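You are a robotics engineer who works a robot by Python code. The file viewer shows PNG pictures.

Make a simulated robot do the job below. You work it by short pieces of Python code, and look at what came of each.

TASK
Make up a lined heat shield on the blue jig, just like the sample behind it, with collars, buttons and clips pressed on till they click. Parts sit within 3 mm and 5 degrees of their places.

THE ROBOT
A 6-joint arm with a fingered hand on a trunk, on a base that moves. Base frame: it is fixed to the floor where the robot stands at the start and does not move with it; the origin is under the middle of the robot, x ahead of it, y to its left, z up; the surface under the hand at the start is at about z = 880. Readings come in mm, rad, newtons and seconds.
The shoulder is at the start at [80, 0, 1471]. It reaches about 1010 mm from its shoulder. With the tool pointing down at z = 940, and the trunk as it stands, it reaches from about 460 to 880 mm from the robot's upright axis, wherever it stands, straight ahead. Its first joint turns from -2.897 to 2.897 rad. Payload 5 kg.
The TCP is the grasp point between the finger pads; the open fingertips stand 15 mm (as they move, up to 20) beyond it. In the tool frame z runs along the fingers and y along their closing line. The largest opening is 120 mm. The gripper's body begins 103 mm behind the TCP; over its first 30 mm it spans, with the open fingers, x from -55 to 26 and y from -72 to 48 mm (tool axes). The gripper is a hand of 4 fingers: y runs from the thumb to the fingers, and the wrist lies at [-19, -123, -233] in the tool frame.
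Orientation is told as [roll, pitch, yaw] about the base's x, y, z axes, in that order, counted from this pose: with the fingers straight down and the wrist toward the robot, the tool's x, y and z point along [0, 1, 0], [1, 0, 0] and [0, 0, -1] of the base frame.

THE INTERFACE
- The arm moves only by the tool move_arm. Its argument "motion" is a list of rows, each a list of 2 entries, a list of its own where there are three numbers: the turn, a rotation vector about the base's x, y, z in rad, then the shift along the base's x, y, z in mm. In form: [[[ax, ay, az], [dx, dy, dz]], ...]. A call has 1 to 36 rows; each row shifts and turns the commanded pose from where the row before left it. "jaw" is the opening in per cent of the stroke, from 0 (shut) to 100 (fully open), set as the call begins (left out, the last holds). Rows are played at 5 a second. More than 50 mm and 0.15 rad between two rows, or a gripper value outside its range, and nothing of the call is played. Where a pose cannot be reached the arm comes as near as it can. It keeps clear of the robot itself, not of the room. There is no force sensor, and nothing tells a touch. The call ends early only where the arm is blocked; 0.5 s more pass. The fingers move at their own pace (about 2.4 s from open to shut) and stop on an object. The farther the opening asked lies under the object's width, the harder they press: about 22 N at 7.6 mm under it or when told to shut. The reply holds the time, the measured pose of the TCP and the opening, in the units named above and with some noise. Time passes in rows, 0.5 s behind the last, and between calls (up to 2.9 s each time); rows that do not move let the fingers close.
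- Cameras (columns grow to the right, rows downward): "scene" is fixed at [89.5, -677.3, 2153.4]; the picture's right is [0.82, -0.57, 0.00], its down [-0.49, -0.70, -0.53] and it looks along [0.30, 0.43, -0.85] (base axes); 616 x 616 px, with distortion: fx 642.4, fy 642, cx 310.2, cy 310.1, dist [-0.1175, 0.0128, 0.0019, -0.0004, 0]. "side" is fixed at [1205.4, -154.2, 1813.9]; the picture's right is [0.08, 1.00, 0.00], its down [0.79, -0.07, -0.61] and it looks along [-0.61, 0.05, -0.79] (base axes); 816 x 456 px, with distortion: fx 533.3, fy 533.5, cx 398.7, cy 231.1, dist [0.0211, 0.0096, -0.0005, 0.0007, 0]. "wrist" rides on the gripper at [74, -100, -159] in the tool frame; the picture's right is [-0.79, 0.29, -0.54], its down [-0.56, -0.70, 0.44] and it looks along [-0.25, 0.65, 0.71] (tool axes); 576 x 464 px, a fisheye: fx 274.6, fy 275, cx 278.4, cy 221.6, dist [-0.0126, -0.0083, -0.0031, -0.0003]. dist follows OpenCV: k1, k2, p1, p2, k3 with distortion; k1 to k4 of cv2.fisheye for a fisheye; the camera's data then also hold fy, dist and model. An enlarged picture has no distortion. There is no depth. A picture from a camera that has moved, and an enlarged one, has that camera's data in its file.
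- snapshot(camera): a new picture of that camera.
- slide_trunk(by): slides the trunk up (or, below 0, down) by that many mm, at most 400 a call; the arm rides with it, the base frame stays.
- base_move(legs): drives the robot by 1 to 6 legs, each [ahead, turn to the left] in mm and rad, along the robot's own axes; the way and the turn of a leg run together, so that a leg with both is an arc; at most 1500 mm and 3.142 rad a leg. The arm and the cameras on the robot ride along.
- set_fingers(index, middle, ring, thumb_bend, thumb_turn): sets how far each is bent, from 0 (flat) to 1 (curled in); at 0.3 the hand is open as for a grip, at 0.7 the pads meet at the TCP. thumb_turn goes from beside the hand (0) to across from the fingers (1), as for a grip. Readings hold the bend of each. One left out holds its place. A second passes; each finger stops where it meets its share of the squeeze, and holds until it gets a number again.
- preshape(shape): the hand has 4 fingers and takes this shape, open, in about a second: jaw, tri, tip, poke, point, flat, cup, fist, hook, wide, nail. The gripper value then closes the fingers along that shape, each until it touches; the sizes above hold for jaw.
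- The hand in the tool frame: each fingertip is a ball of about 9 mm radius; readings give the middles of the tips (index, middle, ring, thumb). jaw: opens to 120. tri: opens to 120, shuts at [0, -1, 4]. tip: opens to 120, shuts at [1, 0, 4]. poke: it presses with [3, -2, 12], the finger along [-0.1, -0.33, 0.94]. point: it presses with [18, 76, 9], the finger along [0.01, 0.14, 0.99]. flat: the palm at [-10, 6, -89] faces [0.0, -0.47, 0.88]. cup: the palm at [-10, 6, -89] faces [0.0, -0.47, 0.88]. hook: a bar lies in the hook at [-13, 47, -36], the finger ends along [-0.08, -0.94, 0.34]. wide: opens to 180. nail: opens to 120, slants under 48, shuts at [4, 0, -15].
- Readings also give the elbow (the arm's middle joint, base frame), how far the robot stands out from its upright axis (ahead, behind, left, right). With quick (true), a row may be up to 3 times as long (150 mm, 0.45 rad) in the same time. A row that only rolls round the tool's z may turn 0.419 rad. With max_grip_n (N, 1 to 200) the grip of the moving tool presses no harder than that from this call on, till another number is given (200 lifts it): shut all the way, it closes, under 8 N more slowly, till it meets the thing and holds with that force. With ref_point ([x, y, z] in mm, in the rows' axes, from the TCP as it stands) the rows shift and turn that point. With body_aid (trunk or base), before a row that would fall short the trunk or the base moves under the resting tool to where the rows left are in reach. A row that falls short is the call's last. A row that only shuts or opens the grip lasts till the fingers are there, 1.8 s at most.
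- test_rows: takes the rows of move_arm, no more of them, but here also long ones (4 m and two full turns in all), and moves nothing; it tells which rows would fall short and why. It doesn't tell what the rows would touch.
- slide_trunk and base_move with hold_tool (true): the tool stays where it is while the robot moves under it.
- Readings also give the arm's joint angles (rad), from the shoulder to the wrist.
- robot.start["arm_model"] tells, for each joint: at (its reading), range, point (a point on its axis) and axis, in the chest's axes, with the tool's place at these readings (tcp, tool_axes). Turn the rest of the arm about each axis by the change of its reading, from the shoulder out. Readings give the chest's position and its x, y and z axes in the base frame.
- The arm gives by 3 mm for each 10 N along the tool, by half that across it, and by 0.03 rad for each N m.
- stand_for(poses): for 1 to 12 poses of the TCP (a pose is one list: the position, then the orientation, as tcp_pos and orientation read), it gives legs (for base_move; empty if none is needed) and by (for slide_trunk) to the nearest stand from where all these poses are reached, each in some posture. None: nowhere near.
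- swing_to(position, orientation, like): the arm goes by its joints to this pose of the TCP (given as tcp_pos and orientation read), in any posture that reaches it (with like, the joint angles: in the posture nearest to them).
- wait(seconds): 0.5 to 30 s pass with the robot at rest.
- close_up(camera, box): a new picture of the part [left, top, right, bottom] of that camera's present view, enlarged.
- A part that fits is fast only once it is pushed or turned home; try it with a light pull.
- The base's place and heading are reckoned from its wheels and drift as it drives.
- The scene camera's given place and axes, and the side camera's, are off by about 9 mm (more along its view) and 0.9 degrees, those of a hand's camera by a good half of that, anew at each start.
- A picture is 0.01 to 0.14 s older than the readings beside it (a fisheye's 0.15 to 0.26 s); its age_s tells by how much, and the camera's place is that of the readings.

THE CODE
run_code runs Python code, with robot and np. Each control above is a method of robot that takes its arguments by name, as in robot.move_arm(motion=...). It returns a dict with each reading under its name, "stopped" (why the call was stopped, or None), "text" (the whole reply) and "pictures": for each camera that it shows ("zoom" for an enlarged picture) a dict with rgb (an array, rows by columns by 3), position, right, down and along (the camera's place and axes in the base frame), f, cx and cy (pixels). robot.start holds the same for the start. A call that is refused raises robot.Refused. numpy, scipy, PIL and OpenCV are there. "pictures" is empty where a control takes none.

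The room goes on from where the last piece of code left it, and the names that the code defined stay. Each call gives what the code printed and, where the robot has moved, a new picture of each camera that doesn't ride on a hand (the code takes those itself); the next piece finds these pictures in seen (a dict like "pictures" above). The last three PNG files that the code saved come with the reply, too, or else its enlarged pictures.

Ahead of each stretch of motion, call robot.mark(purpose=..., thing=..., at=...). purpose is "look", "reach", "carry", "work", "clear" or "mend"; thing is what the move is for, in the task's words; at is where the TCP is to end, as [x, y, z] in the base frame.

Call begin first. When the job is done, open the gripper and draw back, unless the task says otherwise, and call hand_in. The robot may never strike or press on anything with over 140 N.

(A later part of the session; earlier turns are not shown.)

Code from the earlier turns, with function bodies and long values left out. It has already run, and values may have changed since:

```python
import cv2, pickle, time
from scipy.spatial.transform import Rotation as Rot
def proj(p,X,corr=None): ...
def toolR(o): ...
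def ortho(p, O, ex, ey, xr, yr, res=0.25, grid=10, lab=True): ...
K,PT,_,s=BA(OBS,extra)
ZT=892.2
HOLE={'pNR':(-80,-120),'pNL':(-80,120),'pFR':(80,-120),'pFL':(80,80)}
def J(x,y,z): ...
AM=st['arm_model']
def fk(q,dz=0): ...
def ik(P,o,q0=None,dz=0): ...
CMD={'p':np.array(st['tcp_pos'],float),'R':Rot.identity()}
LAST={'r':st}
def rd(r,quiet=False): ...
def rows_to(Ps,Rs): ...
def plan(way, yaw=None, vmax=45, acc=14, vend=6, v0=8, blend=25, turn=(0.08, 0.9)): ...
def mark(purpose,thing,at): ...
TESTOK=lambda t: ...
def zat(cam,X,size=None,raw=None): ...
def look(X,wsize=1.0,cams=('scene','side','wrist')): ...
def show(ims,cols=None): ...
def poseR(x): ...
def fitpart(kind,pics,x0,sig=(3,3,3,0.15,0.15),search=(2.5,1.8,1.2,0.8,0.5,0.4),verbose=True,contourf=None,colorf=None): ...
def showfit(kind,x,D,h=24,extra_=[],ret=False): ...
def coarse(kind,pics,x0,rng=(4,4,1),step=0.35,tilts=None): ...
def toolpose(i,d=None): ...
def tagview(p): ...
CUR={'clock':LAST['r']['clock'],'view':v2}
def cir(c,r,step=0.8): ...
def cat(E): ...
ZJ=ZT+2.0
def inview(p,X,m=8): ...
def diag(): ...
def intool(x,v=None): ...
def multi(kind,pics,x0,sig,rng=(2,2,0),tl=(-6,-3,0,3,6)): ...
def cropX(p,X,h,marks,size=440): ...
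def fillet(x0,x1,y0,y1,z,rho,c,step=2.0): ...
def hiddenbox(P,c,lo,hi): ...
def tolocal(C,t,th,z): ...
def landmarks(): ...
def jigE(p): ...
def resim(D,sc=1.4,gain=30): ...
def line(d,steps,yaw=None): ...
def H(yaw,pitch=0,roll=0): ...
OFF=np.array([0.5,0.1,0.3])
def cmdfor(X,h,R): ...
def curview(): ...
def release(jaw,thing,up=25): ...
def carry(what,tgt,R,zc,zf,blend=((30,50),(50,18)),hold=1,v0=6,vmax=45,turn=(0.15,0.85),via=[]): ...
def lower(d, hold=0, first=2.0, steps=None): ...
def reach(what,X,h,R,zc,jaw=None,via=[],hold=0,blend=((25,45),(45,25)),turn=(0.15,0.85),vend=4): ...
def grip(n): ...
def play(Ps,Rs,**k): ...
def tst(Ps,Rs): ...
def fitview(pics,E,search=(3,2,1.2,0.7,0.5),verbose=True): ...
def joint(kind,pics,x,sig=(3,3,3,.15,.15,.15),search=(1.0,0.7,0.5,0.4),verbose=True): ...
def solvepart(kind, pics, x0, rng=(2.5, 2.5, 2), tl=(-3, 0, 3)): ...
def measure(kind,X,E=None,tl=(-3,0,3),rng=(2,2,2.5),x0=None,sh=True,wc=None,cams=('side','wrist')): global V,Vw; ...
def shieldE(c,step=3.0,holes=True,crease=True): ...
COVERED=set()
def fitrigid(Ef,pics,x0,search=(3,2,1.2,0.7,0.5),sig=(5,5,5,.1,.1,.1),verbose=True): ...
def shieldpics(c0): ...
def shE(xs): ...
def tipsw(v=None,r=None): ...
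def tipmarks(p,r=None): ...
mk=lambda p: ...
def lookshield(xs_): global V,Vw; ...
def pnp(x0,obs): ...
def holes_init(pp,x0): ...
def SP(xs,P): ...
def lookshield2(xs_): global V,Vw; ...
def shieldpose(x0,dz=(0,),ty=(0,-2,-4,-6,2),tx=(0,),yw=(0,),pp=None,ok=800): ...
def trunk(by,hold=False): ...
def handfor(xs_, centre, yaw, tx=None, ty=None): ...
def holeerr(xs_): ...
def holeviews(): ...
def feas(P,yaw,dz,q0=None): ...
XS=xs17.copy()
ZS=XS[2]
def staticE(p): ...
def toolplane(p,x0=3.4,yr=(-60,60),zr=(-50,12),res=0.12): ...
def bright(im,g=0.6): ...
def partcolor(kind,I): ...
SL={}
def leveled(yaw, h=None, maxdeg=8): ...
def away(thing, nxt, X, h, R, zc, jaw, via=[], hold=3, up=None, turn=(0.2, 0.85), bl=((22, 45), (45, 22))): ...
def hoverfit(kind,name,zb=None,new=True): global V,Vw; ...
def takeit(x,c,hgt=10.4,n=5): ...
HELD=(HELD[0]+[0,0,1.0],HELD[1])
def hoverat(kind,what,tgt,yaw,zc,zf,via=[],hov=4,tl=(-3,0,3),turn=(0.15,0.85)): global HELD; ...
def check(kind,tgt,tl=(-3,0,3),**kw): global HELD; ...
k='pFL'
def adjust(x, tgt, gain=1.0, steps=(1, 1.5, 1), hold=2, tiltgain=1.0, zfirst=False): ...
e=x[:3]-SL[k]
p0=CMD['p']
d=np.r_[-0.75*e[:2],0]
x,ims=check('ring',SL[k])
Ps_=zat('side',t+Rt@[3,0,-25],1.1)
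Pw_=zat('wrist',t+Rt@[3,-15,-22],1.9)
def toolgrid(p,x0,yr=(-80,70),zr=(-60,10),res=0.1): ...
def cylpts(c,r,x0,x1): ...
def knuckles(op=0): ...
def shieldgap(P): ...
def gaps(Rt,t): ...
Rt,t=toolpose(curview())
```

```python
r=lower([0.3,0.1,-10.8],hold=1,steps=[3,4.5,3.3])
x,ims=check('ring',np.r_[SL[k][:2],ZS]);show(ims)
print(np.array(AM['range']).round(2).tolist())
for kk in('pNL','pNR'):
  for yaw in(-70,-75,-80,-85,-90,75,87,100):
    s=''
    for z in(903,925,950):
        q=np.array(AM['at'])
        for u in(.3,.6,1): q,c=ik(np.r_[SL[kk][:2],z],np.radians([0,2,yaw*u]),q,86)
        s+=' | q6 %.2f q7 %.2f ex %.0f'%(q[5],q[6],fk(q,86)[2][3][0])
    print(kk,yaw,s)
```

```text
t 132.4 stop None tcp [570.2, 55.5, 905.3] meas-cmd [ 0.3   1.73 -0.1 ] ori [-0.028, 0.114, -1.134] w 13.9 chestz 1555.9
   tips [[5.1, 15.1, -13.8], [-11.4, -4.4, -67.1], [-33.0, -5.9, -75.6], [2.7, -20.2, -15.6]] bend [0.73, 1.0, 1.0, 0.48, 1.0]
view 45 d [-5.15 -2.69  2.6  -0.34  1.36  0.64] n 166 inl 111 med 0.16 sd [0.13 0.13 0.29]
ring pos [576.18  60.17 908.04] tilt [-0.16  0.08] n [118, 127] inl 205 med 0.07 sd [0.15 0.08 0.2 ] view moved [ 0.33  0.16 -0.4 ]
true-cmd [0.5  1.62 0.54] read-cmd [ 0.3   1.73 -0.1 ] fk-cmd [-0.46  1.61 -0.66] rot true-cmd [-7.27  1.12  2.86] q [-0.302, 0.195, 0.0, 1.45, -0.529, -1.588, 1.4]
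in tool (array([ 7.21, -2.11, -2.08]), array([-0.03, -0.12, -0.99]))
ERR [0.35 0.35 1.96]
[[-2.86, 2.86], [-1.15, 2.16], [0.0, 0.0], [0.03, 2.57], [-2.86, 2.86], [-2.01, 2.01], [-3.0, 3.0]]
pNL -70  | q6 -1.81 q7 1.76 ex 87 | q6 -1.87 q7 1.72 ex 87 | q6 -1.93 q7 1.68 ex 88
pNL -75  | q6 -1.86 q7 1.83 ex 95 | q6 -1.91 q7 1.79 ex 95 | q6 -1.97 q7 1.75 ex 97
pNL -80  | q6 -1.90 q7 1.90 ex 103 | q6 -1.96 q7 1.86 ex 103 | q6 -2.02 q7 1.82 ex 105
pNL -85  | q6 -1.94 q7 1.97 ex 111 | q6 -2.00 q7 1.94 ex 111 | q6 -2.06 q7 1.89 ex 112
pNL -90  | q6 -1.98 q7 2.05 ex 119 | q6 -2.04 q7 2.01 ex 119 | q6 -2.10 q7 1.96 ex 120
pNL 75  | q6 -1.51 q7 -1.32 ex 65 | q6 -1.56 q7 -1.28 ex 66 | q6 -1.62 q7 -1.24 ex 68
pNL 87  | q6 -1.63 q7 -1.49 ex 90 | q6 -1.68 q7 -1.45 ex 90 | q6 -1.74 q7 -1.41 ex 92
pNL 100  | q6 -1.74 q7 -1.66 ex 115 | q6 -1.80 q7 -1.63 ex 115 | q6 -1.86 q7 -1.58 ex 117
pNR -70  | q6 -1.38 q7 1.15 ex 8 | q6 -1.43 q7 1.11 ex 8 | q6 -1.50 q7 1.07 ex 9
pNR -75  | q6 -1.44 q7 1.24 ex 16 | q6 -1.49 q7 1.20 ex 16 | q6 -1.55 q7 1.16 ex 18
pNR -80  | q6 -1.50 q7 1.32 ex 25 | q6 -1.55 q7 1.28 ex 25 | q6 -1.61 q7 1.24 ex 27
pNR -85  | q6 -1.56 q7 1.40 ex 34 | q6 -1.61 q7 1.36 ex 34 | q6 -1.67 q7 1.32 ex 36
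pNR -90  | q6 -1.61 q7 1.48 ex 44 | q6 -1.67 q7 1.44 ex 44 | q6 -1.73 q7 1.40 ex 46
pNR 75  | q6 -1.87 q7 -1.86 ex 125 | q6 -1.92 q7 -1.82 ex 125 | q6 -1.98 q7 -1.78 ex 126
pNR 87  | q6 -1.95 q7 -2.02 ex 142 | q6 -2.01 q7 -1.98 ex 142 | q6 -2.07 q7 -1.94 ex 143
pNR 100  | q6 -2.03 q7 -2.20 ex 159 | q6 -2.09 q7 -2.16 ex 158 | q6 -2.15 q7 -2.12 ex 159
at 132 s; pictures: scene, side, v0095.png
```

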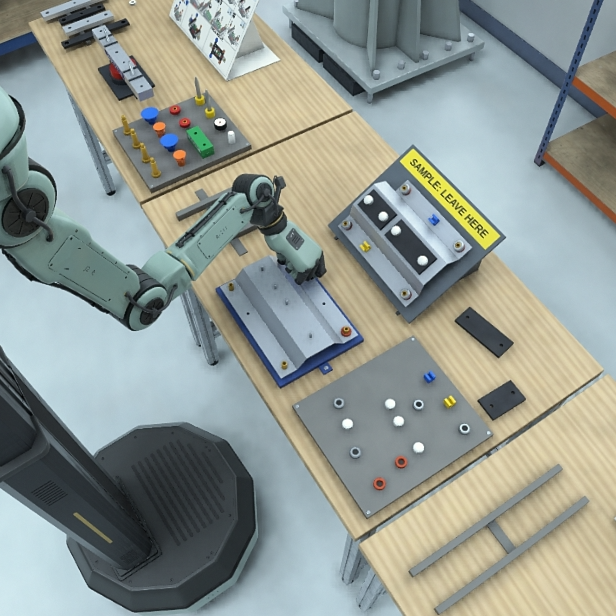

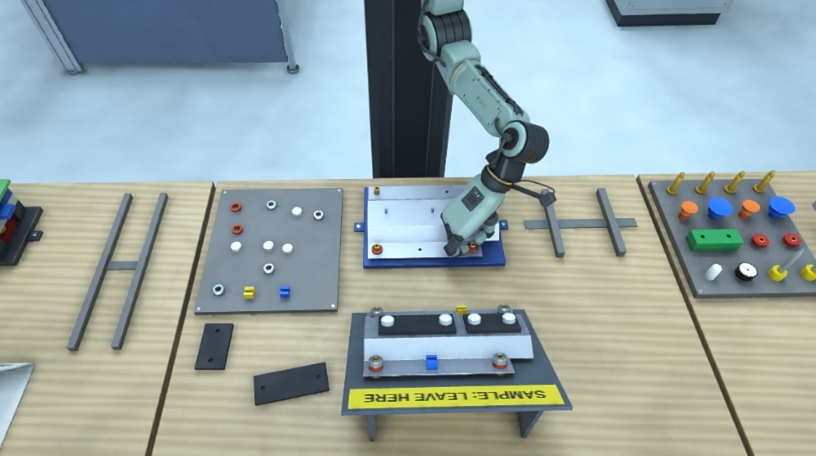

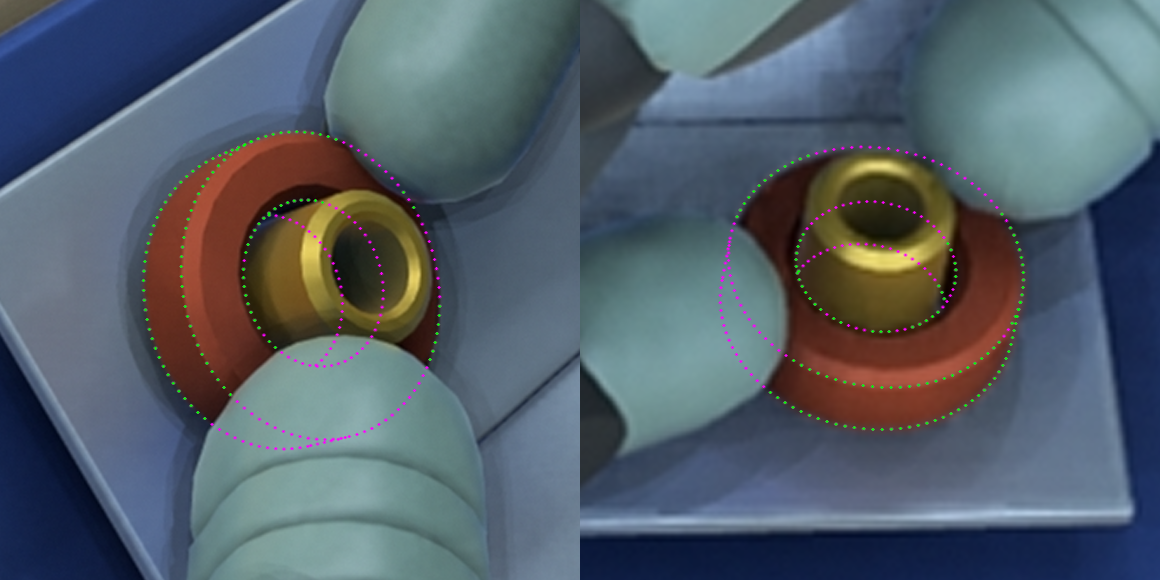

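```python
ims=[];PP={}
for n in ['bt0','bt1','bt2','bt3','co0','co1','co2','co3','rg2','rg3']:
    kind={'bt':'button','co':'collar','rg':'ring'}[n[:2]];X=np.r_[PT[n][:2],ZT];pp=[zat(c,X+[0,0,5]) for c in('scene','side')];PP[n]=pp
    xx=coarse(kind,pp,np.r_[X,0,0],(5,5,0) if kind=='button' else (1,1,0));xx,D=fitpart(kind,pp,xx,sig=(2,2,2,.002,.002),search=(0.8,0.5,0.4))
    print(n,xx[:3]-X);PT[n]=np.r_[xx[:2],PT[n][2]]
    if n in('bt0','bt1','bt2','co0'): ims+=[cv2.resize(i,(440,440)) for i in showfit(kind,xx,D,h=17,ret=True)]
show(ims,4)
```

```text
button pos [ 538.86 -329.03  892.06] tilt deg [0.01 0.02] n [139, 134] inl 208 med 0.07 sd [0.04 0.03 0.06] [0.11 0.11]
bt0 [-0.19 -0.01 -0.12]
button pos [ 528.71 -369.49  892.11] tilt deg [0.01 0.02] n [145, 140] inl 210 med 0.07 sd [0.04 0.03 0.06] [0.11 0.11]
bt1 [-1.92  2.44 -0.07]
button pos [ 438.81 -312.6   892.12] tilt deg [0.01 0.03] n [146, 136] inl 199 med 0.09 sd [0.04 0.04 0.06] [0.11 0.11]
bt2 [-0.94  0.16 -0.06]
button pos [ 525.35 -437.78  892.16] tilt deg [-0.01  0.02] n [139, 139] inl 205 med 0.1 sd [0.04 0.03 0.06] [0.11 0.11]
bt3 [-0.35  0.58 -0.02]
collar pos [ 452.29 -264.27  892.38] tilt deg [-0.01  0.01] n [277, 204] inl 438 med 0.04 sd [0.03 0.03 0.04] [0.11 0.11]
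co0 [-0.04 -0.07  0.2 ]
collar pos [ 586.54 -365.11  892.42] tilt deg [0.   0.03] n [271, 243] inl 467 med 0.08 sd [0.03 0.03 0.04] [0.11 0.11]
co1 [-0.05 -0.02  0.24]
collar pos [ 414.96 -370.38  892.4 ] tilt deg [ 0. -0.] n [286, 251] inl 491 med 0.08 sd [0.03 0.03 0.04] [0.11 0.11]
co2 [-0.07  0.06  0.22]
collar pos [ 629.58 -462.2   892.42] tilt deg [0.   0.02] n [266, 244] inl 466 med 0.08 sd [0.03 0.03 0.04] [0.11 0.11]
co3 [-0.03  0.06  0.24]
ring pos [ 477.67 -440.31  892.44] tilt deg [ 0.   -0.01] n [244, 243] inl 464 med 0.04 sd [0.03 0.02 0.04] [0.11 0.1 ]
rg2 [-0.    0.02  0.26]
ring pos [ 414.84 -449.92  892.48] tilt deg [ 0.01 -0.02] n [247, 244] inl 460 med 0.08 sd [0.03 0.02 0.04] [0.11 0.1 ]
rg3 [0.02 0.05 0.3 ]
at 132 s; pictures: v0096.png
```

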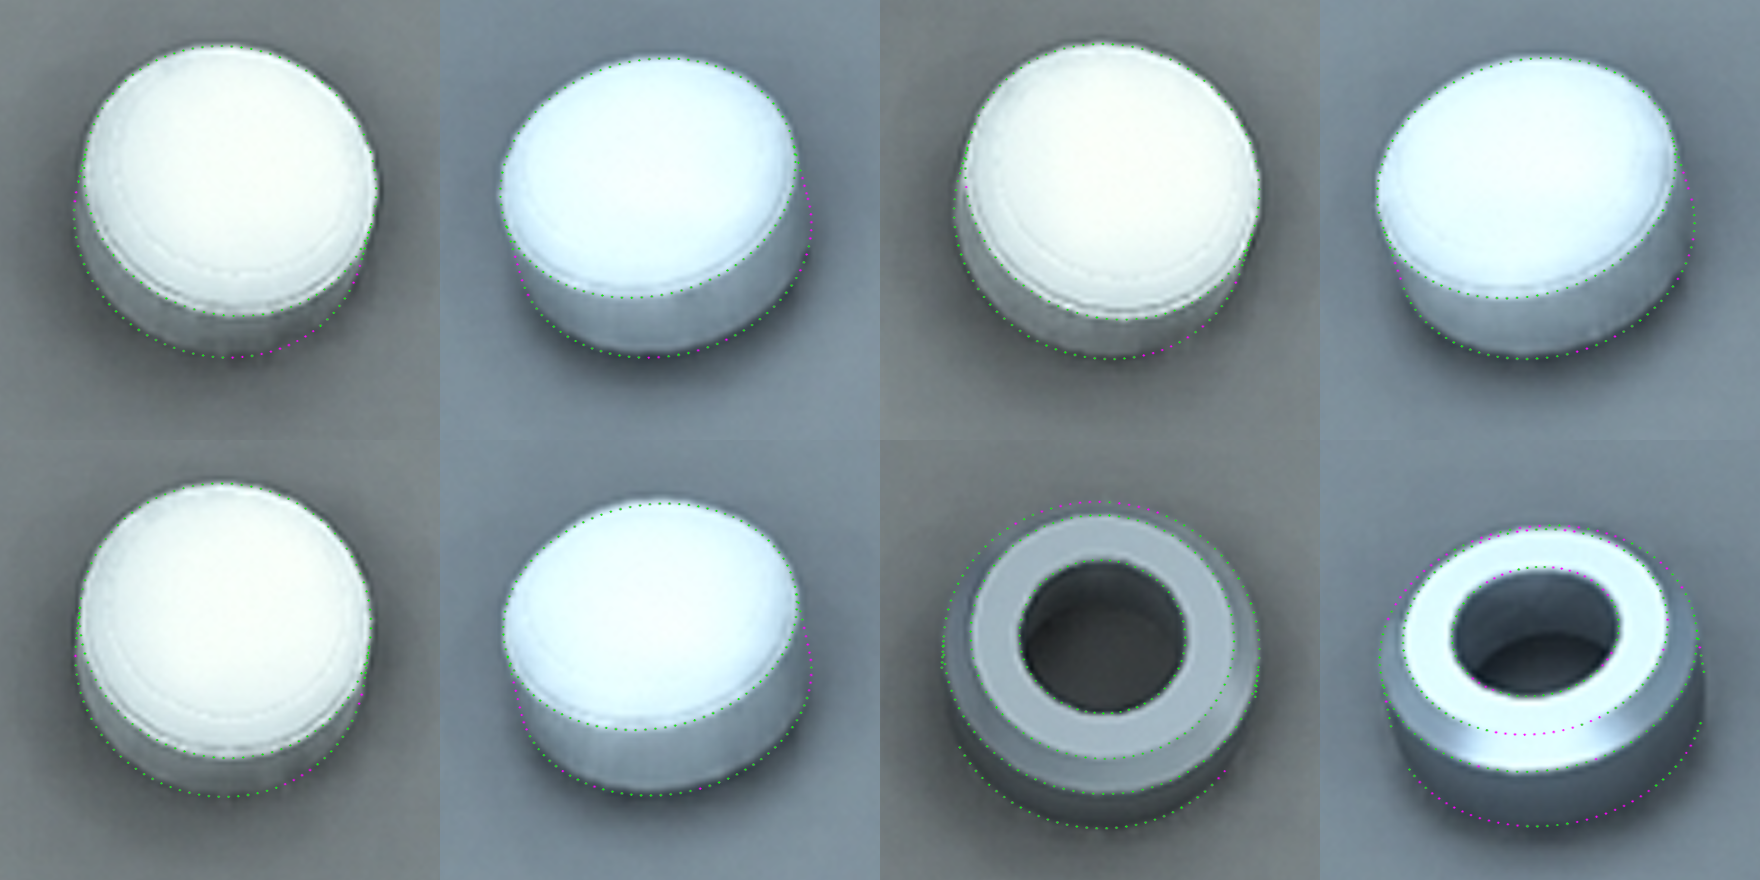

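```python
ONTRAY=['bt0','bt1','bt2','bt3','co0','co1','co2','co3','rg2','rg3','clB','clY']
def traygap(n,yaw,on=None):
    Rz=H(yaw).as_matrix()@toolR([0,0,0]);best=(999,None)
    for m in (on or ONTRAY):
        if m==n: continue
        v=Rz.T@np.r_[PT[m][:2]-PT[n][:2],0]+[3.5,0,0];dx=max(-8-v[0],v[0]-14,0);dy=max(-63-v[1],v[1]-54,0);g=np.hypot(dx,dy)-(13 if m[:2]=='cl' else 12)
        if g<best[0]: best=(round(float(g)),m)
    return best
def q4at(P,yaw,dz,pitch=0):
    q=np.array(AM['at'])
    for u in(.3,.6,1): q,c=ik(np.array(P,float),np.radians([0,pitch,yaw*u]),q,dz)
    return (round(q[3],2) if c<1e-8 else None)
for n in ONTRAY:
    print(n,[(y,traygap(n,y)) for y in(-40,-50,-60,-70,-80,-90)],'q4@146',[q4at(np.r_[PT[n][:2],887],y,146) for y in(-60,-80)])
```

```text
bt0 [(-40, (-6, 'co1')), (-50, (-7, 'co1')), (-60, (1, 'co1')), (-70, (0, 'bt1')), (-80, (-6, 'bt1')), (-90, (-12, 'bt1'))] q4@146 [np.float64(1.17), np.float64(1.07)]
bt1 [(-40, (15, 'bt0')), (-50, (11, 'bt0')), (-60, (7, 'bt0')), (-70, (1, 'bt0')), (-80, (-5, 'bt0')), (-90, (-12, 'bt0'))] q4@146 [np.float64(1.11), np.float64(1.02)]
bt2 [(-40, (23, 'co0')), (-50, (19, 'co0')), (-60, (13, 'co0')), (-70, (7, 'co0')), (-80, (-1, 'co0')), (-90, (-9, 'co0'))] q4@146 [np.float64(1.46), np.float64(1.41)]
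bt3 [(-40, (9, 'rg2')), (-50, (15, 'rg2')), (-60, (15, 'bt1')), (-70, (4, 'bt1')), (-80, (-6, 'bt1')), (-90, (-7, 'bt1'))] q4@146 [np.float64(0.91), np.float64(0.82)]
co0 [(-40, (22, 'bt2')), (-50, (18, 'bt2')), (-60, (12, 'bt2')), (-70, (6, 'bt2')), (-80, (-2, 'bt2')), (-90, (-10, 'bt2'))] q4@146 [np.float64(1.5), np.float64(1.44)]
co1 [(-40, (-12, 'bt0')), (-50, (-10, 'bt0')), (-60, (0, 'bt0')), (-70, (9, 'bt0')), (-80, (17, 'bt0')), (-90, (24, 'bt0'))] q4@146 [np.float64(0.89), np.float64(0.74)]
co2 [(-40, (27, 'rg2')), (-50, (28, 'rg2')), (-60, (20, 'rg3')), (-70, (14, 'rg3')), (-80, (11, 'bt2')), (-90, (1, 'bt2'))] q4@146 [np.float64(1.4), np.float64(1.37)]
co3 [(-40, (33, 'clY')), (-50, (27, 'clY')), (-60, (19, 'clY')), (-70, (10, 'clY')), (-80, (1, 'clY')), (-90, (-10, 'clY'))] q4@146 [None, None]
rg2 [(-40, (10, 'bt3')), (-50, (16, 'bt3')), (-60, (18, 'co2')), (-70, (22, 'co2')), (-80, (25, 'bt3')), (-90, (25, 'bt3'))] q4@146 [np.float64(1.07), np.float64(1.01)]
rg3 [(-40, (25, 'rg2')), (-50, (29, 'co2')), (-60, (18, 'co2')), (-70, (8, 'co2')), (-80, (4, 'co2')), (-90, (5, 'co2'))] q4@146 [np.float64(1.2), np.float64(1.18)]
clB [(-40, (32, 'clY')), (-50, (24, 'clY')), (-60, (15, 'clY')), (-70, (7, 'clY')), (-80, (2, 'clY')), (-90, (3, 'clY'))] q4@146 [np.float64(0.63), None]
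clY [(-40, (-9, 'co1')), (-50, (-3, 'co1')), (-60, (8, 'co1')), (-70, (4, 'clB')), (-80, (-5, 'clB')), (-90, (-6, 'clB'))] q4@146 [None, None]
at 132 s; pictures: none, as the robot has not moved
```

```python
COVERED.add('pFL');HO=np.array([3.3,0.0,-15.4])
mark('clear','red ring',CMD['p']+[0,0,60]);play([],[],jaw=27,hold=1,quiet=True)
r=trunk(60)
R=H(-72,0.5);T=cmdfor(np.r_[PT['rg2'][:2],ZT+10.4+7],HO,R)
mark('reach','red ring',T-[0,0,7])
Ps,Rs=plan([[555,-180,962],[T[0],T[1],945],T],R,blend=[(80,80),(45,22)],v0=10,acc=12,vend=4,turn=(0.1,0.8));print(len(Ps))
r=play(Ps,Rs,hold=3)
x,c,ims=hoverfit('ring','rg2')
Xp=SL['pFL'];show(ims+[cropX(zat(cam,Xp),Xp-[0,0,8],24,[],580) for cam in('side',)])
```

```text
t 134.5 stop None tcp [571.0, 56.1, 909.8] meas-cmd [  1.1    2.33 -55.6 ] ori [-0.028, 0.114, -1.134] w 32.2 chestz 1558.6
   tips [[3.6, 24.8, -13.3], [-10.7, -4.6, -56.3], [-32.7, -7.6, -66.0], [2.4, -26.4, -16.9]] bend [0.7, 0.93, 0.95, 0.48, 1.0]
16
STOPPED clock: 139.2
tcp_pos: [484.3, -446.9, 884.4]
orientation: [0.021, -0.018, -1.251]
width: 26.4
shape: nail
bend: [0.72, 1.0, 1.0, 0.48, 1.0]
fingertips: [[4.6, 21.2, -16.3], [-10.6, -3.0, -66.6], [-32.3, -5.5, -75.8], [3.3, -21.1, -18.2]]
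joint angles: [0.773, 0.257, 0.0, 1.248, -0.346, -0.92, 0.613]
elbow: [180.3, -99.0, 1173.3]
joints allow a turn about the tool's z of: [1.222, -1.745]
trunk travel left (down, up): [-839.0, 1.0]
robot x, y, heading: [4.6, 4.5, 0.001]
stands out: [530.0, 296.0, 338.0, 517.0]
chest position: [0.5, 0.5, 1558.4]
chest axes: [[1.0, 0.0, 0.0004], [0.0, 1.0, 0.0], [-0.0004, 0.0, 1.0]]
stopped in row 17: the arm was blocked; the commanded pose is now the measured one
t 139.2 stop stopped in row 17: the arm was blocked; the commanded pose is now the measured one tcp [484.3, -446.9, 884.4] meas-cmd [10.31 -5.59 -9.48] ori [0.021, -0.018, -1.251] w 26.4 chestz 1558.4
   tips [[4.6, 21.2, -16.3], [-10.6, -3.0, -66.6], [-32.3, -5.5, -75.8], [3.3, -21.1, -18.2]] bend [0.72, 1.0, 1.0, 0.48, 1.0]
view 46 d [ 0.26  0.11  0.12  0.03  0.59 -0.63] n 14 inl 6 med 0.3 sd [1.5  1.16 1.1 ]
ring pos [ 475.88 -439.66  892.18] tilt deg [ 0. -0.] n [37] inl 20 med 0.19 sd [0.11 0.14 0.01] [0.11 0.11]
ring pos [ 475.69 -439.68  892.18] tilt [ 0.   -0.01] n [9, 39] inl 22 med 0.21 sd [0.11 0.12 0.02] view moved [ 1.26 -0.02 -0.24]
true-cmd [ 1.79  0.66 -0.57] read-cmd [10.31 -5.59 -9.48] fk-cmd [ 10.07  -5.72 -10.39] rot true-cmd [-0.14 -0.7  -0.61] q [0.773, 0.257, 0.0, 1.248, -0.346, -0.92, 0.613]
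pinch - part [ 3.26 -0.07 16.53] tips [4.6, 21.2, -16.3] [3.3, -21.1, -18.2]
at 139 s; pictures: scene, side, v0097.png
```

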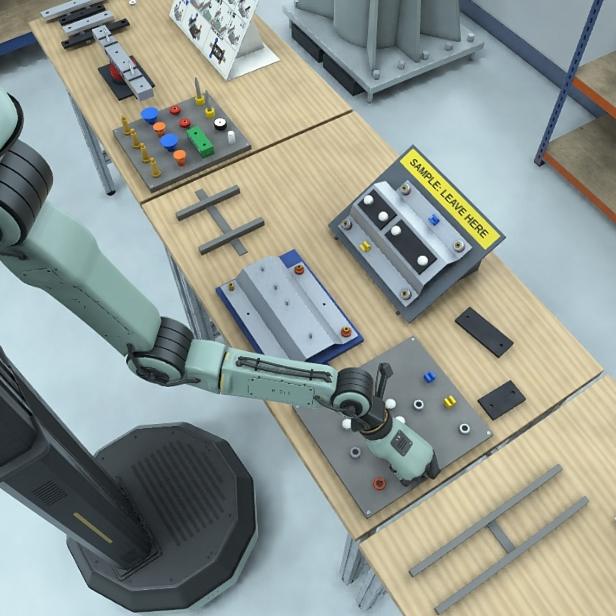

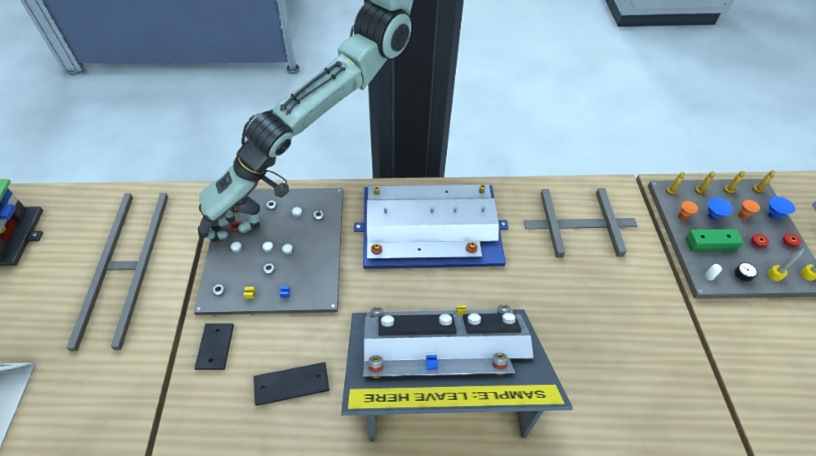

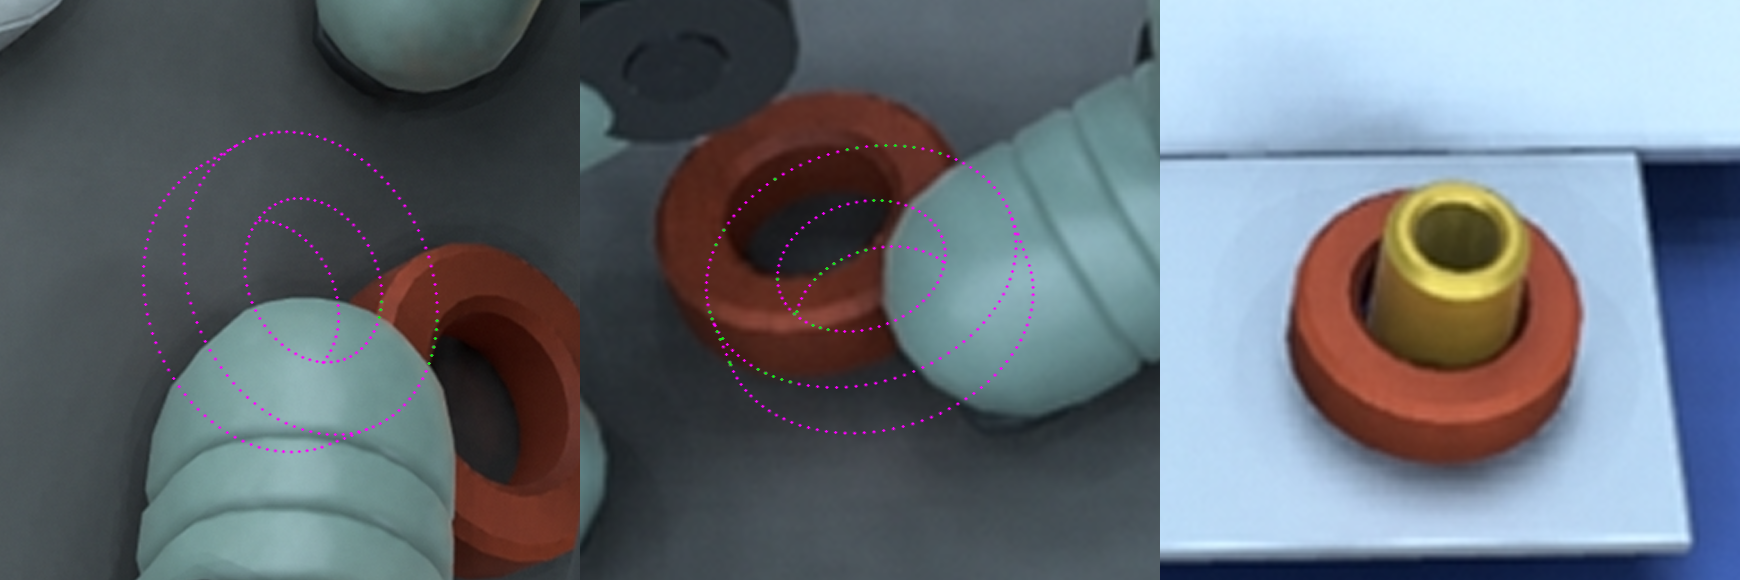

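```python
print(LAST['r']['text']);print({k_:robot.start[k_] for k_ in robot.start if 'robot' in k_ or 'chest pos' in k_ or 'trunk' in k_})
xs18,D=shieldpose(XS,dz=(0,),ty=(0,));print(xs18[:3]-XS[:3],np.degrees(xs18[3:]-XS[3:]))
ims=[]
for k in HOLE:
    X=J(*HOLE[k],ZJ);pp=[zat(c,X+[0,0,20]) for c in('scene','side')]
    xx,D=fitpart('tube',pp,np.r_[X,0,0],sig=(1,1,1,0.004,0.004),search=(1.0,0.7,0.5,0.4))
    print(k,xx[:3]+poseR(xx)@[0,0,29]-SL[k]);ims+=[cv2.resize(i,(420,420)) for i in showfit('tube',xx,D,h=22,ret=True)]
show(ims,4)
for n in ['bt0','bt1','bt2','bt3','co0','co1','co2','co3','rg3']:
    kind={'bt':'button','co':'collar','rg':'ring'}[n[:2]];X=np.r_[PT[n][:2],ZT];pp=[zat(c,X+[0,0,5]) for c in('scene','side')]
    xx=coarse(kind,pp,np.r_[X,0,0],(5,5,0));xx,D=fitpart(kind,pp,xx,sig=(2,2,.2,.002,.002),search=(0.8,0.5,0.4),verbose=False)
    print(n,xx[:3]-X,[len(d[1]) for d in D])
show([zat('side',[520,-360,900],1.6)['rgb'],zat('scene',[500,-400,900],2.0)['rgb']])
```

```text
clock: 139.2
tcp_pos: [484.3, -446.9, 884.4]
orientation: [0.021, -0.018, -1.251]
width: 26.4
shape: nail
bend: [0.72, 1.0, 1.0, 0.48, 1.0]
fingertips: [[4.6, 21.2, -16.3], [-10.6, -3.0, -66.6], [-32.3, -5.5, -75.8], [3.3, -21.1, -18.2]]
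joint angles: [0.773, 0.257, 0.0, 1.248, -0.346, -0.92, 0.613]
elbow: [180.3, -99.0, 1173.3]
joints allow a turn about the tool's z of: [1.222, -1.745]
trunk travel left (down, up): [-839.0, 1.0]
robot x, y, heading: [4.6, 4.5, 0.001]
stands out: [530.0, 296.0, 338.0, 517.0]
chest position: [0.5, 0.5, 1558.4]
chest axes: [[1.0, 0.0, 0.0004], [0.0, 1.0, 0.0], [-0.0004, 0.0, 1.0]]
stopped in row 17: the arm was blocked; the commanded pose is now the measured one
{'trunk travel left (down, up)': [-750.0, 90.0], 'robot x, y, heading': [4.6, 4.5, 0.001], 'chest position': [-0.7, -0.2, 1469.7]}
pose [490.56 -16.08 906.15] [-0.01 -0.04 -3.38] n [324, 400, 582] inl 959 med 0.14 sd [0.03 0.04 0.05] [0.03 0.03 0.02]
score 878
[-0.45 -0.85  0.07] [-0.04 -0.05 -0.33]
tube pos [ 404.58 -130.99  894.46] tilt deg [-0.01  0.02] n [0, 120] inl 107 med 0.08 sd [0.66 0.11 0.74] [0.21 0.22]
pNR [-0.5  -0.06  0.16]
tube pos [418.18 108.96 894.36] tilt deg [0.07 0.03] n [135, 125] inl 227 med 0.07 sd [0.1  0.1  0.06] [0.21 0.2 ]
pNL [ 0.04 -0.02  0.01]
tube pos [ 564.06 -139.93  894.39] tilt deg [-0.03  0.05] n [147, 144] inl 237 med 0.09 sd [0.11 0.1  0.06] [0.2  0.21]
pFR [-0.48  0.1   0.2 ]
tube pos [575.76  59.6  894.34] tilt deg [0.07 0.05] n [148, 141] inl 245 med 0.08 sd [0.1  0.1  0.06] [0.2 0.2]
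pFL [-0.05 -0.26  0.01]
bt0 [ 0.54 -0.22 -0.11] [118, 147]
bt1 [ 1.69 -1.48 -0.08] [52, 148]
bt2 [-0.01 -0.01 -0.04] [100, 145]
bt3 [ 0.05 -0.08 -0.02] [0, 152]
co0 [-0.15 -0.   -0.01] [15, 240]
co1 [ 0.02 -0.    0.21] [266, 230]
co2 [-0.01 -0.    0.22] [285, 252]
co3 [ 0.   -0.    0.22] [267, 240]
rg3 [0.02 0.06 0.24] [216, 32]
at 139 s; pictures: v0098.png, v0099.png
```

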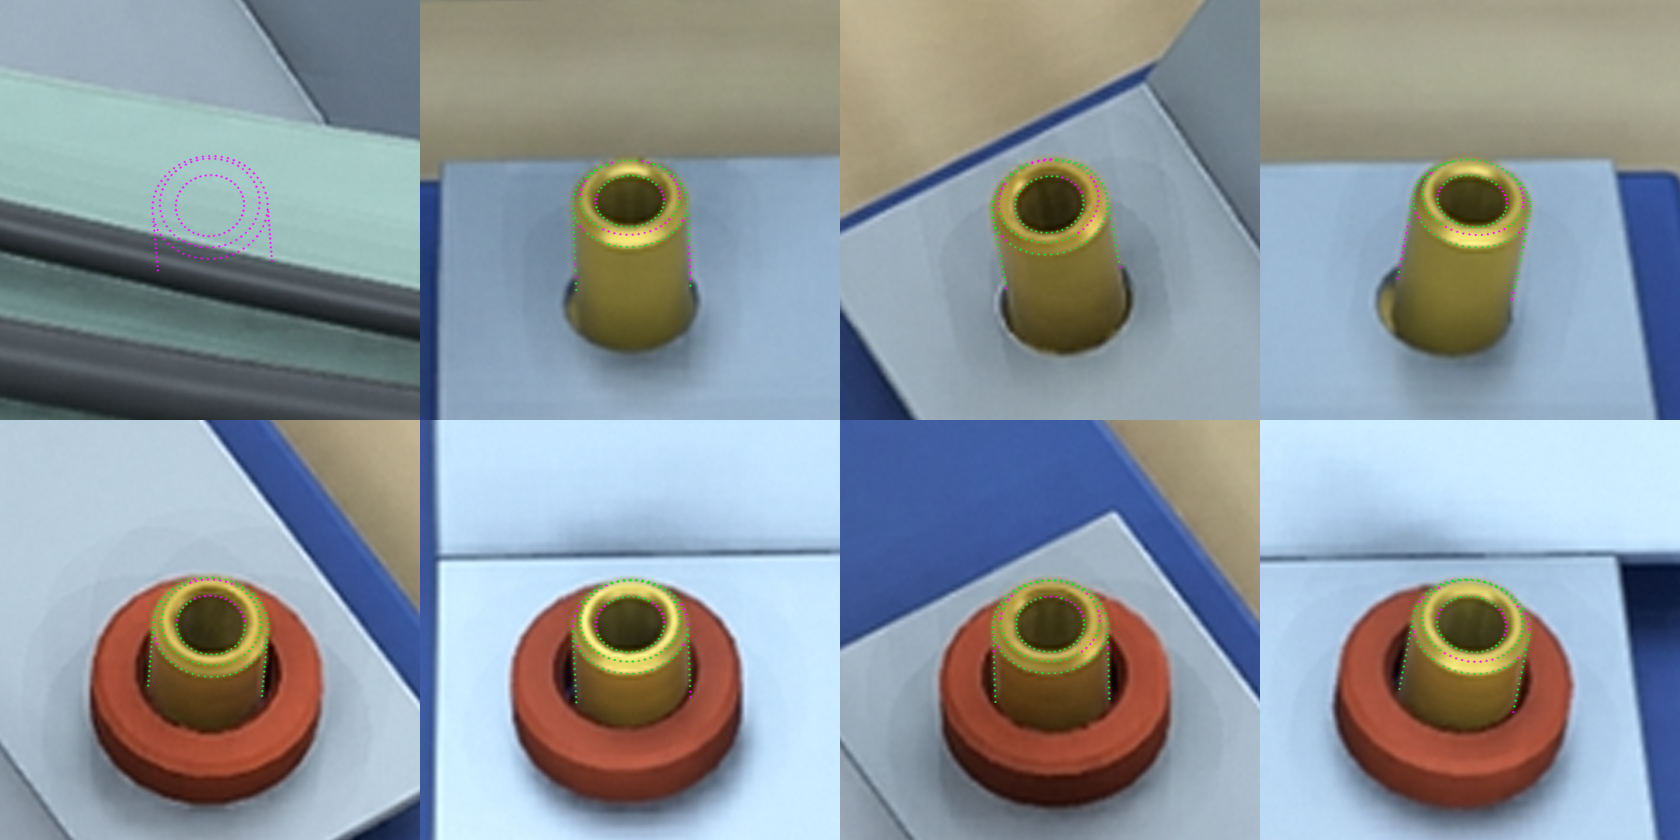

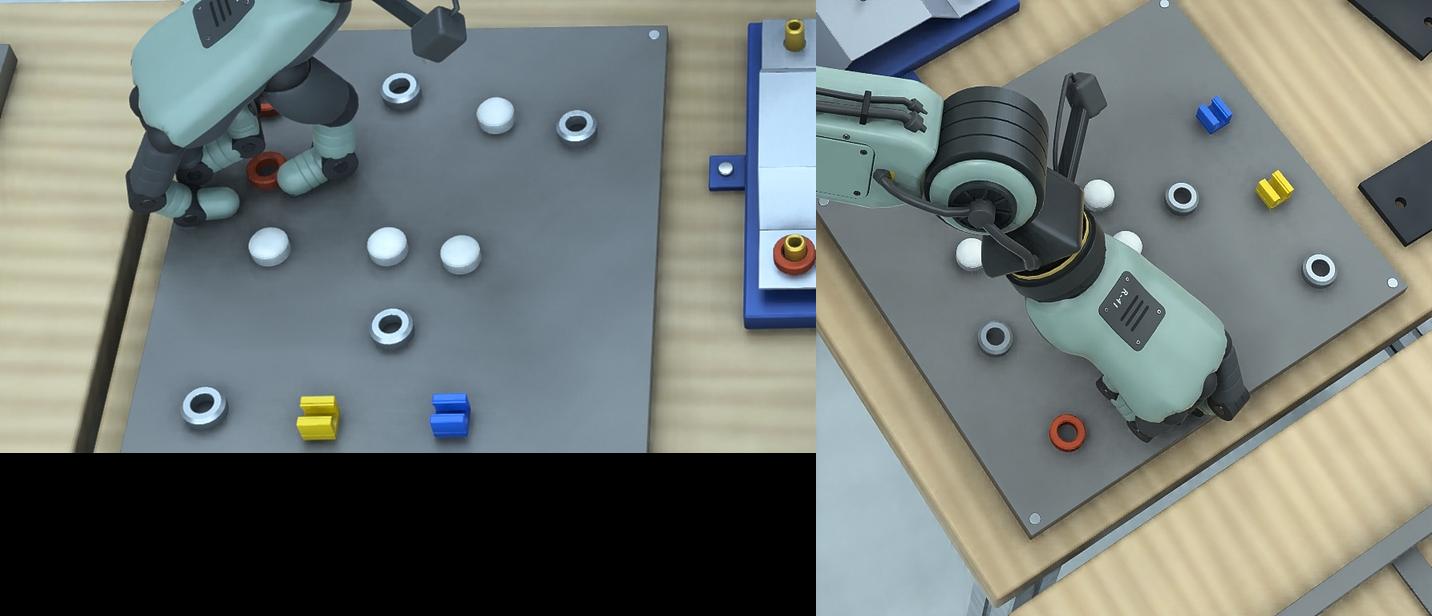

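```python
XS=xs18.copy();ZS=XS[2]
def resync(r):
    CMD['p']=np.array(r['tcp_pos'])-OFF;CMD['R']=Rot.from_euler('xyz',r['orientation']);CUR['clock']=None
resync(LAST['r'])
def play(Ps,Rs,jaw=None,grip=None,hold=0,test=True,quiet=False,slack=6):
    dev=np.linalg.norm(np.array(LAST['r']['tcp_pos'])-CMD['p']);assert dev<slack,('hand is not where I think',dev)
    rows=rows_to(Ps,Rs)+[[[0,0,0],[0,0,0]]]*hold
    assert len(rows)<=36,len(rows)
    if len(Ps): assert min(P[2] for P in Ps)>ZMIN[0],'too low'
    if test and len(rows)>4:
        t=robot.test_rows(motion=rows)['text']
        if not TESTOK(t): print(t); raise RuntimeError('rows fall short')
    kw={}
    if jaw is not None: kw['jaw']=float(jaw)
    if grip is not None: kw['max_grip_n']=grip
    r=robot.move_arm(motion=rows,**kw)
    if len(Ps): CMD['p']=np.array(Ps[-1]);CMD['R']=Rs[-1]
    if r['stopped']:
        print('STOPPED',r['text']);LAST['r']=r
        if 'now the measured' in r['text']: resync(r)
        raise RuntimeError('stopped')
    return rd(r,quiet)
ZMIN=[882]
def trunk(by,hold=False):
    lo,hi=LAST['r']['trunk travel left (down, up)'];assert lo+3<by<hi-3,('trunk travel',lo,hi)
    z0=LAST['r']['chest position'][2]
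    r=robot.slide_trunk(by=by,hold_tool=True) if hold else robot.slide_trunk(by=by)
    dz=r['chest position'][2]-z0
    if not hold: CMD['p']=CMD['p']+[0,0,by]
    rd(r)
    assert not r['stopped'] and abs(dz-by)<3,(r['text'],dz)
    return r
PT['bt0'][:2]+=[0.54,-0.22];PT['bt1'][:2]+=[1.69,-1.48]
ONTRAY=['bt0','bt1','bt2','bt3','co0','co1','co2','co3','rg2','rg3','clB','clY'];SKIP={'rg2'}
def trayE(p):
    E=[]
    for n in ONTRAY:
        if n in SKIP or n[:2]=='cl': continue
        for r_,h_ in {'bt':[(11,7.9)],'co':[(10,9.2),(6.3,9.2)],'rg':[(12,7.2),(6.5,7.2)]}[n[:2]]: E.append(cir(np.r_[PT[n][:2],ZT+h_],r_,1.5))
    return E
def STATIC(p): return cat([staticE(p)]+trayE(p))
X=np.array([469,-443,ZT+8]);V=look(X,1.0,('side','wrist'));Rt,t=toolpose(curview());Vw=zat('wrist',np.r_[t[:2],900]+Rt@[45,-15,0],3.2)
fitview([Vw,V['wrist']],STATIC(Vw),search=(4,3,2,1.2,0.7,0.5))
x=coarse('ring',[V['side']],np.r_[469,-443,ZT,0,0],(6,6,0));x,D=joint('ring',[V['wrist'],V['side']],x,sig=(2,2,.3,.05,.05),search=(2,1.4,1,0.7,0.5));diag()
P,_=STATIC(Vw);m=inview(Vw,P);im=Vw['rgb'].copy()
for u in proj(Vw,P[m]): cv2.circle(im,(int(u[0]),int(u[1])),1,(255,0,255),-1)
show(showfit('ring',x,D,ret=True)+[im]);print(intool(x),tipsw())
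```

```text
view 47 d [-2.96 -0.67 -1.07  0.11 -0.43 -0.55] n 500 inl 462 med 0.05 sd [0.05 0.06 0.07]
ring pos [ 469.7  -444.36  892.17] tilt [0.2  0.11] n [154, 186] inl 323 med 0.06 sd [0.13 0.07 0.16] view moved [-0.03  0.03  0.01]
true-cmd [ 0.58 -0.3  -0.24] read-cmd [0.5 0.1 0.3] fk-cmd [ 0.25 -0.02 -0.6 ] rot true-cmd [-2.93 -0.71 -1.1 ] q [0.773, 0.257, 0.0, 1.248, -0.346, -0.92, 0.613]
(array([-12.84,  -7.22,  -8.73]), array([ 0.02,  0.02, -1.  ])) [[ 494.96 -465.77  900.69]
 [ 471.63 -446.88  950.15]
 [ 450.01 -451.19  958.84]
 [ 480.43 -425.99  901.68]]
at 139 s; pictures: v0100.png
```

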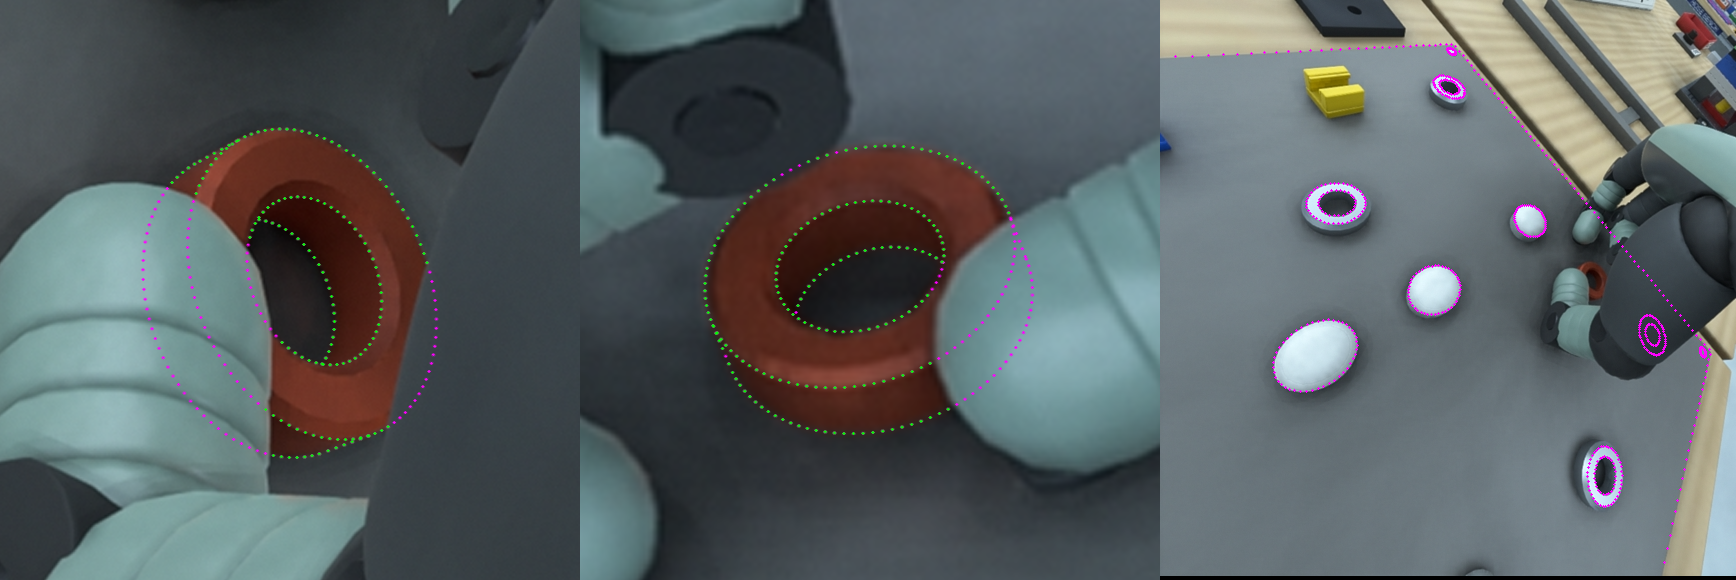

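```python
PT['rg2'][:2]=x[:2]
R=H(-74,0.5);T=cmdfor(np.r_[PT['rg2'][:2],ZT+10.4+7],HO,R);p0=CMD['p'].copy();print(T,p0)
mark('mend','red ring',T-[0,0,7])
Ps,Rs=plan([[p0[0]+0.5,p0[1],T[2]+6],[T[0],T[1],T[2]+6],T],R,blend=[(5,5),(5,4)],v0=4,acc=2,vend=3,vmax=7,turn=(0.25,0.8));print(len(Ps))
r=play(Ps,Rs,hold=3)
x,c,ims=hoverfit('ring','rg2');show(ims)
```

```text
[ 465.99 -445.24  893.88] [ 483.8 -447.   884.1]
7
t 141.3 stop None tcp [467.2, -445.1, 891.2] meas-cmd [ 1.21  0.14 -2.68] ori [-0.003, 0.012, -1.295] w 32.1 chestz 1558.5
   tips [[4.0, 24.9, -14.4], [-12.0, -5.3, -55.2], [-33.3, -9.1, -65.6], [2.6, -25.5, -16.5]] bend [0.71, 0.93, 0.95, 0.48, 1.0]
view 48 d [ 1.45  4.46 -2.74 -0.21  0.66 -2.34] n 398 inl 381 med 0.05 sd [0.06 0.06 0.1 ]
ring pos [ 469.72 -444.42  892.18] tilt deg [ 0.01 -0.01] n [233] inl 210 med 0.07 sd [0.04 0.04 0.01] [0.11 0.11]
ring pos [ 469.72 -444.42  892.18] tilt [ 0.04 -0.04] n [214, 233] inl 416 med 0.04 sd [0.04 0.04 0.02] view moved [-0.05  0.06  0.02]
true-cmd [ 0.24  0.82 -2.02] read-cmd [ 1.21  0.14 -2.68] fk-cmd [-0.08  1.02 -1.77] rot true-cmd [ 1.39  4.44 -2.85] q [0.782, 0.239, 0.0, 1.311, -0.353, -1.009, 0.618]
pinch - part [-0.22  0.75 15.07] tips [4.0, 24.9, -14.4] [2.6, -25.5, -16.5]
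at 141 s; pictures: scene, side, v0101.png
```

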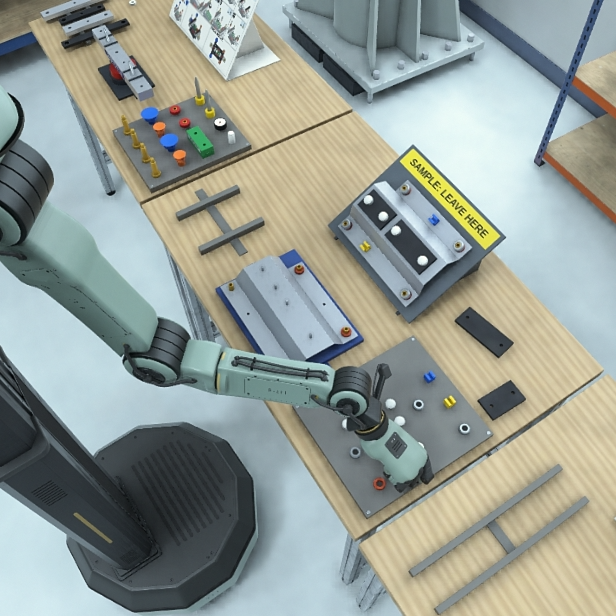

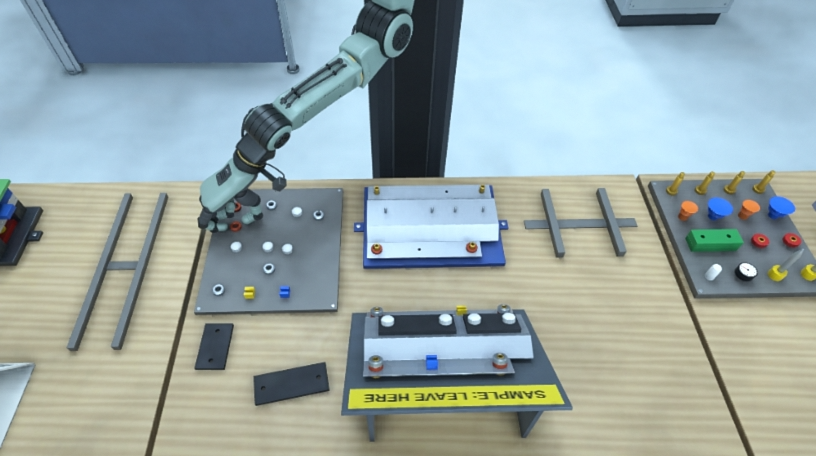

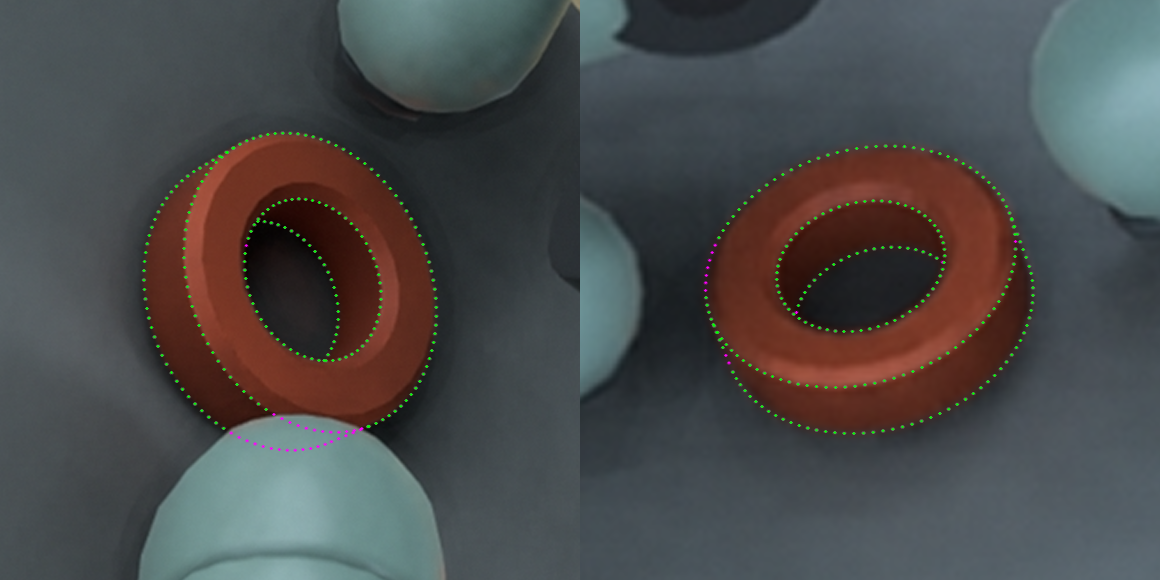

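```python
OFF=np.array([0.3,0.7,-1.5])
def takeit(kind,name,x,c,hgt=10.4,n=5,what=None):
    global HELD
    d=np.r_[x[:2],x[2]+hgt]-c;d[:2]*=0.75;print('down',d)
    lower(d,steps=[2.5,3,1.5] if d[2]<-5.5 else [2.5,2],hold=2)
    x,c,ims=hoverfit(kind,name);e=c-np.r_[x[:2],x[2]+hgt];Rt,t=toolpose(curview());et=Rt.T@e;print('tool err',et)
    if abs(et[0])>0.9 or abs(et[1])>2.5 or abs(e[2])>1.3:
        print('NOT gripping');return x,c,ims
    grip(n)
    x,ims=measure(kind,np.r_[x[:2],900],x0=np.r_[(x[:3]-Rt[:,1]*2)[:2],ZT,0,0],tl=(0,),sh=False);print(tipsw()-[0,0,ZT]);HELD=intool(x)
    return x,c,ims
x,c,ims=takeit('ring','rg2',x,c);show(ims)
```

```text
down [ 0.16 -0.56 -4.67]
t 142.3 stop None tcp [466.7, -444.1, 888.4] meas-cmd [ 0.54  1.7  -0.82] ori [-0.003, 0.012, -1.295] w 32.1 chestz 1558.5
   tips [[4.0, 24.9, -14.4], [-12.0, -5.3, -55.2], [-33.3, -9.1, -65.6], [2.6, -25.5, -16.5]] bend [0.71, 0.93, 0.95, 0.48, 1.0]
view 49 d [ 1.61  4.43 -2.66 -0.14  0.36 -0.11] n 394 inl 380 med 0.05 sd [0.06 0.07 0.1 ]
ring pos [ 469.73 -444.42  892.18] tilt deg [ 0.01 -0.02] n [232] inl 209 med 0.07 sd [0.04 0.04 0.01] [0.11 0.11]
ring pos [ 469.73 -444.42  892.18] tilt [ 0.02 -0.06] n [225, 232] inl 422 med 0.05 sd [0.04 0.04 0.02] view moved [-0.02  0.07 -0.01]
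true-cmd [ 0.14  1.13 -1.62] read-cmd [ 0.54  1.7  -0.82] fk-cmd [-1.32  1.05 -2.4 ] rot true-cmd [ 1.63  4.38 -2.77] q [0.784, 0.241, 0.0, 1.293, -0.356, -0.995, 0.623]
pinch - part [-0.15  0.5  10.8 ] tips [4.0, 24.9, -14.4] [2.6, -25.5, -16.5]
tool err [-0.01 -0.53 -0.4 ]
t 143.6 stop None tcp [466.8, -444.2, 888.9] meas-cmd [ 0.64  1.6  -0.32] ori [-0.003, 0.012, -1.295] w 17.3 chestz 1558.5
   tips [[4.0, 15.9, -15.3], [-11.5, -5.0, -58.4], [-33.0, -7.8, -68.4], [2.8, -20.6, -16.0]] bend [0.73, 0.94, 0.97, 0.48, 1.0]
view 50 d [ 1.12  3.73 -2.77 -0.1   0.13  0.55] n 395 inl 379 med 0.05 sd [0.06 0.07 0.1 ]
ring pos [ 469.14 -442.02  892.17] tilt [-0.02 -0.1 ] n [166, 192] inl 330 med 0.04 sd [0.15 0.09 0.19] view moved [ 0.01  0.09 -0.05]
true-cmd [ 0.21  0.91 -1.  ] read-cmd [ 0.64  1.6  -0.32] fk-cmd [-1.3   0.91 -1.71] rot true-cmd [ 1.26  3.6  -2.88] q [0.784, 0.241, 0.0, 1.295, -0.356, -0.997, 0.623]
in tool (array([ 3.44, -2.05, -3.95]), array([-0.  , -0.01, -1.  ]))
[[ 474.64 -459.24   11.14]
 [ 454.29 -443.78   54.52]
 [ 432.9  -447.05   64.61]
 [ 463.54 -424.46   12.25]]
at 144 s; pictures: scene, side, v0102.png
```

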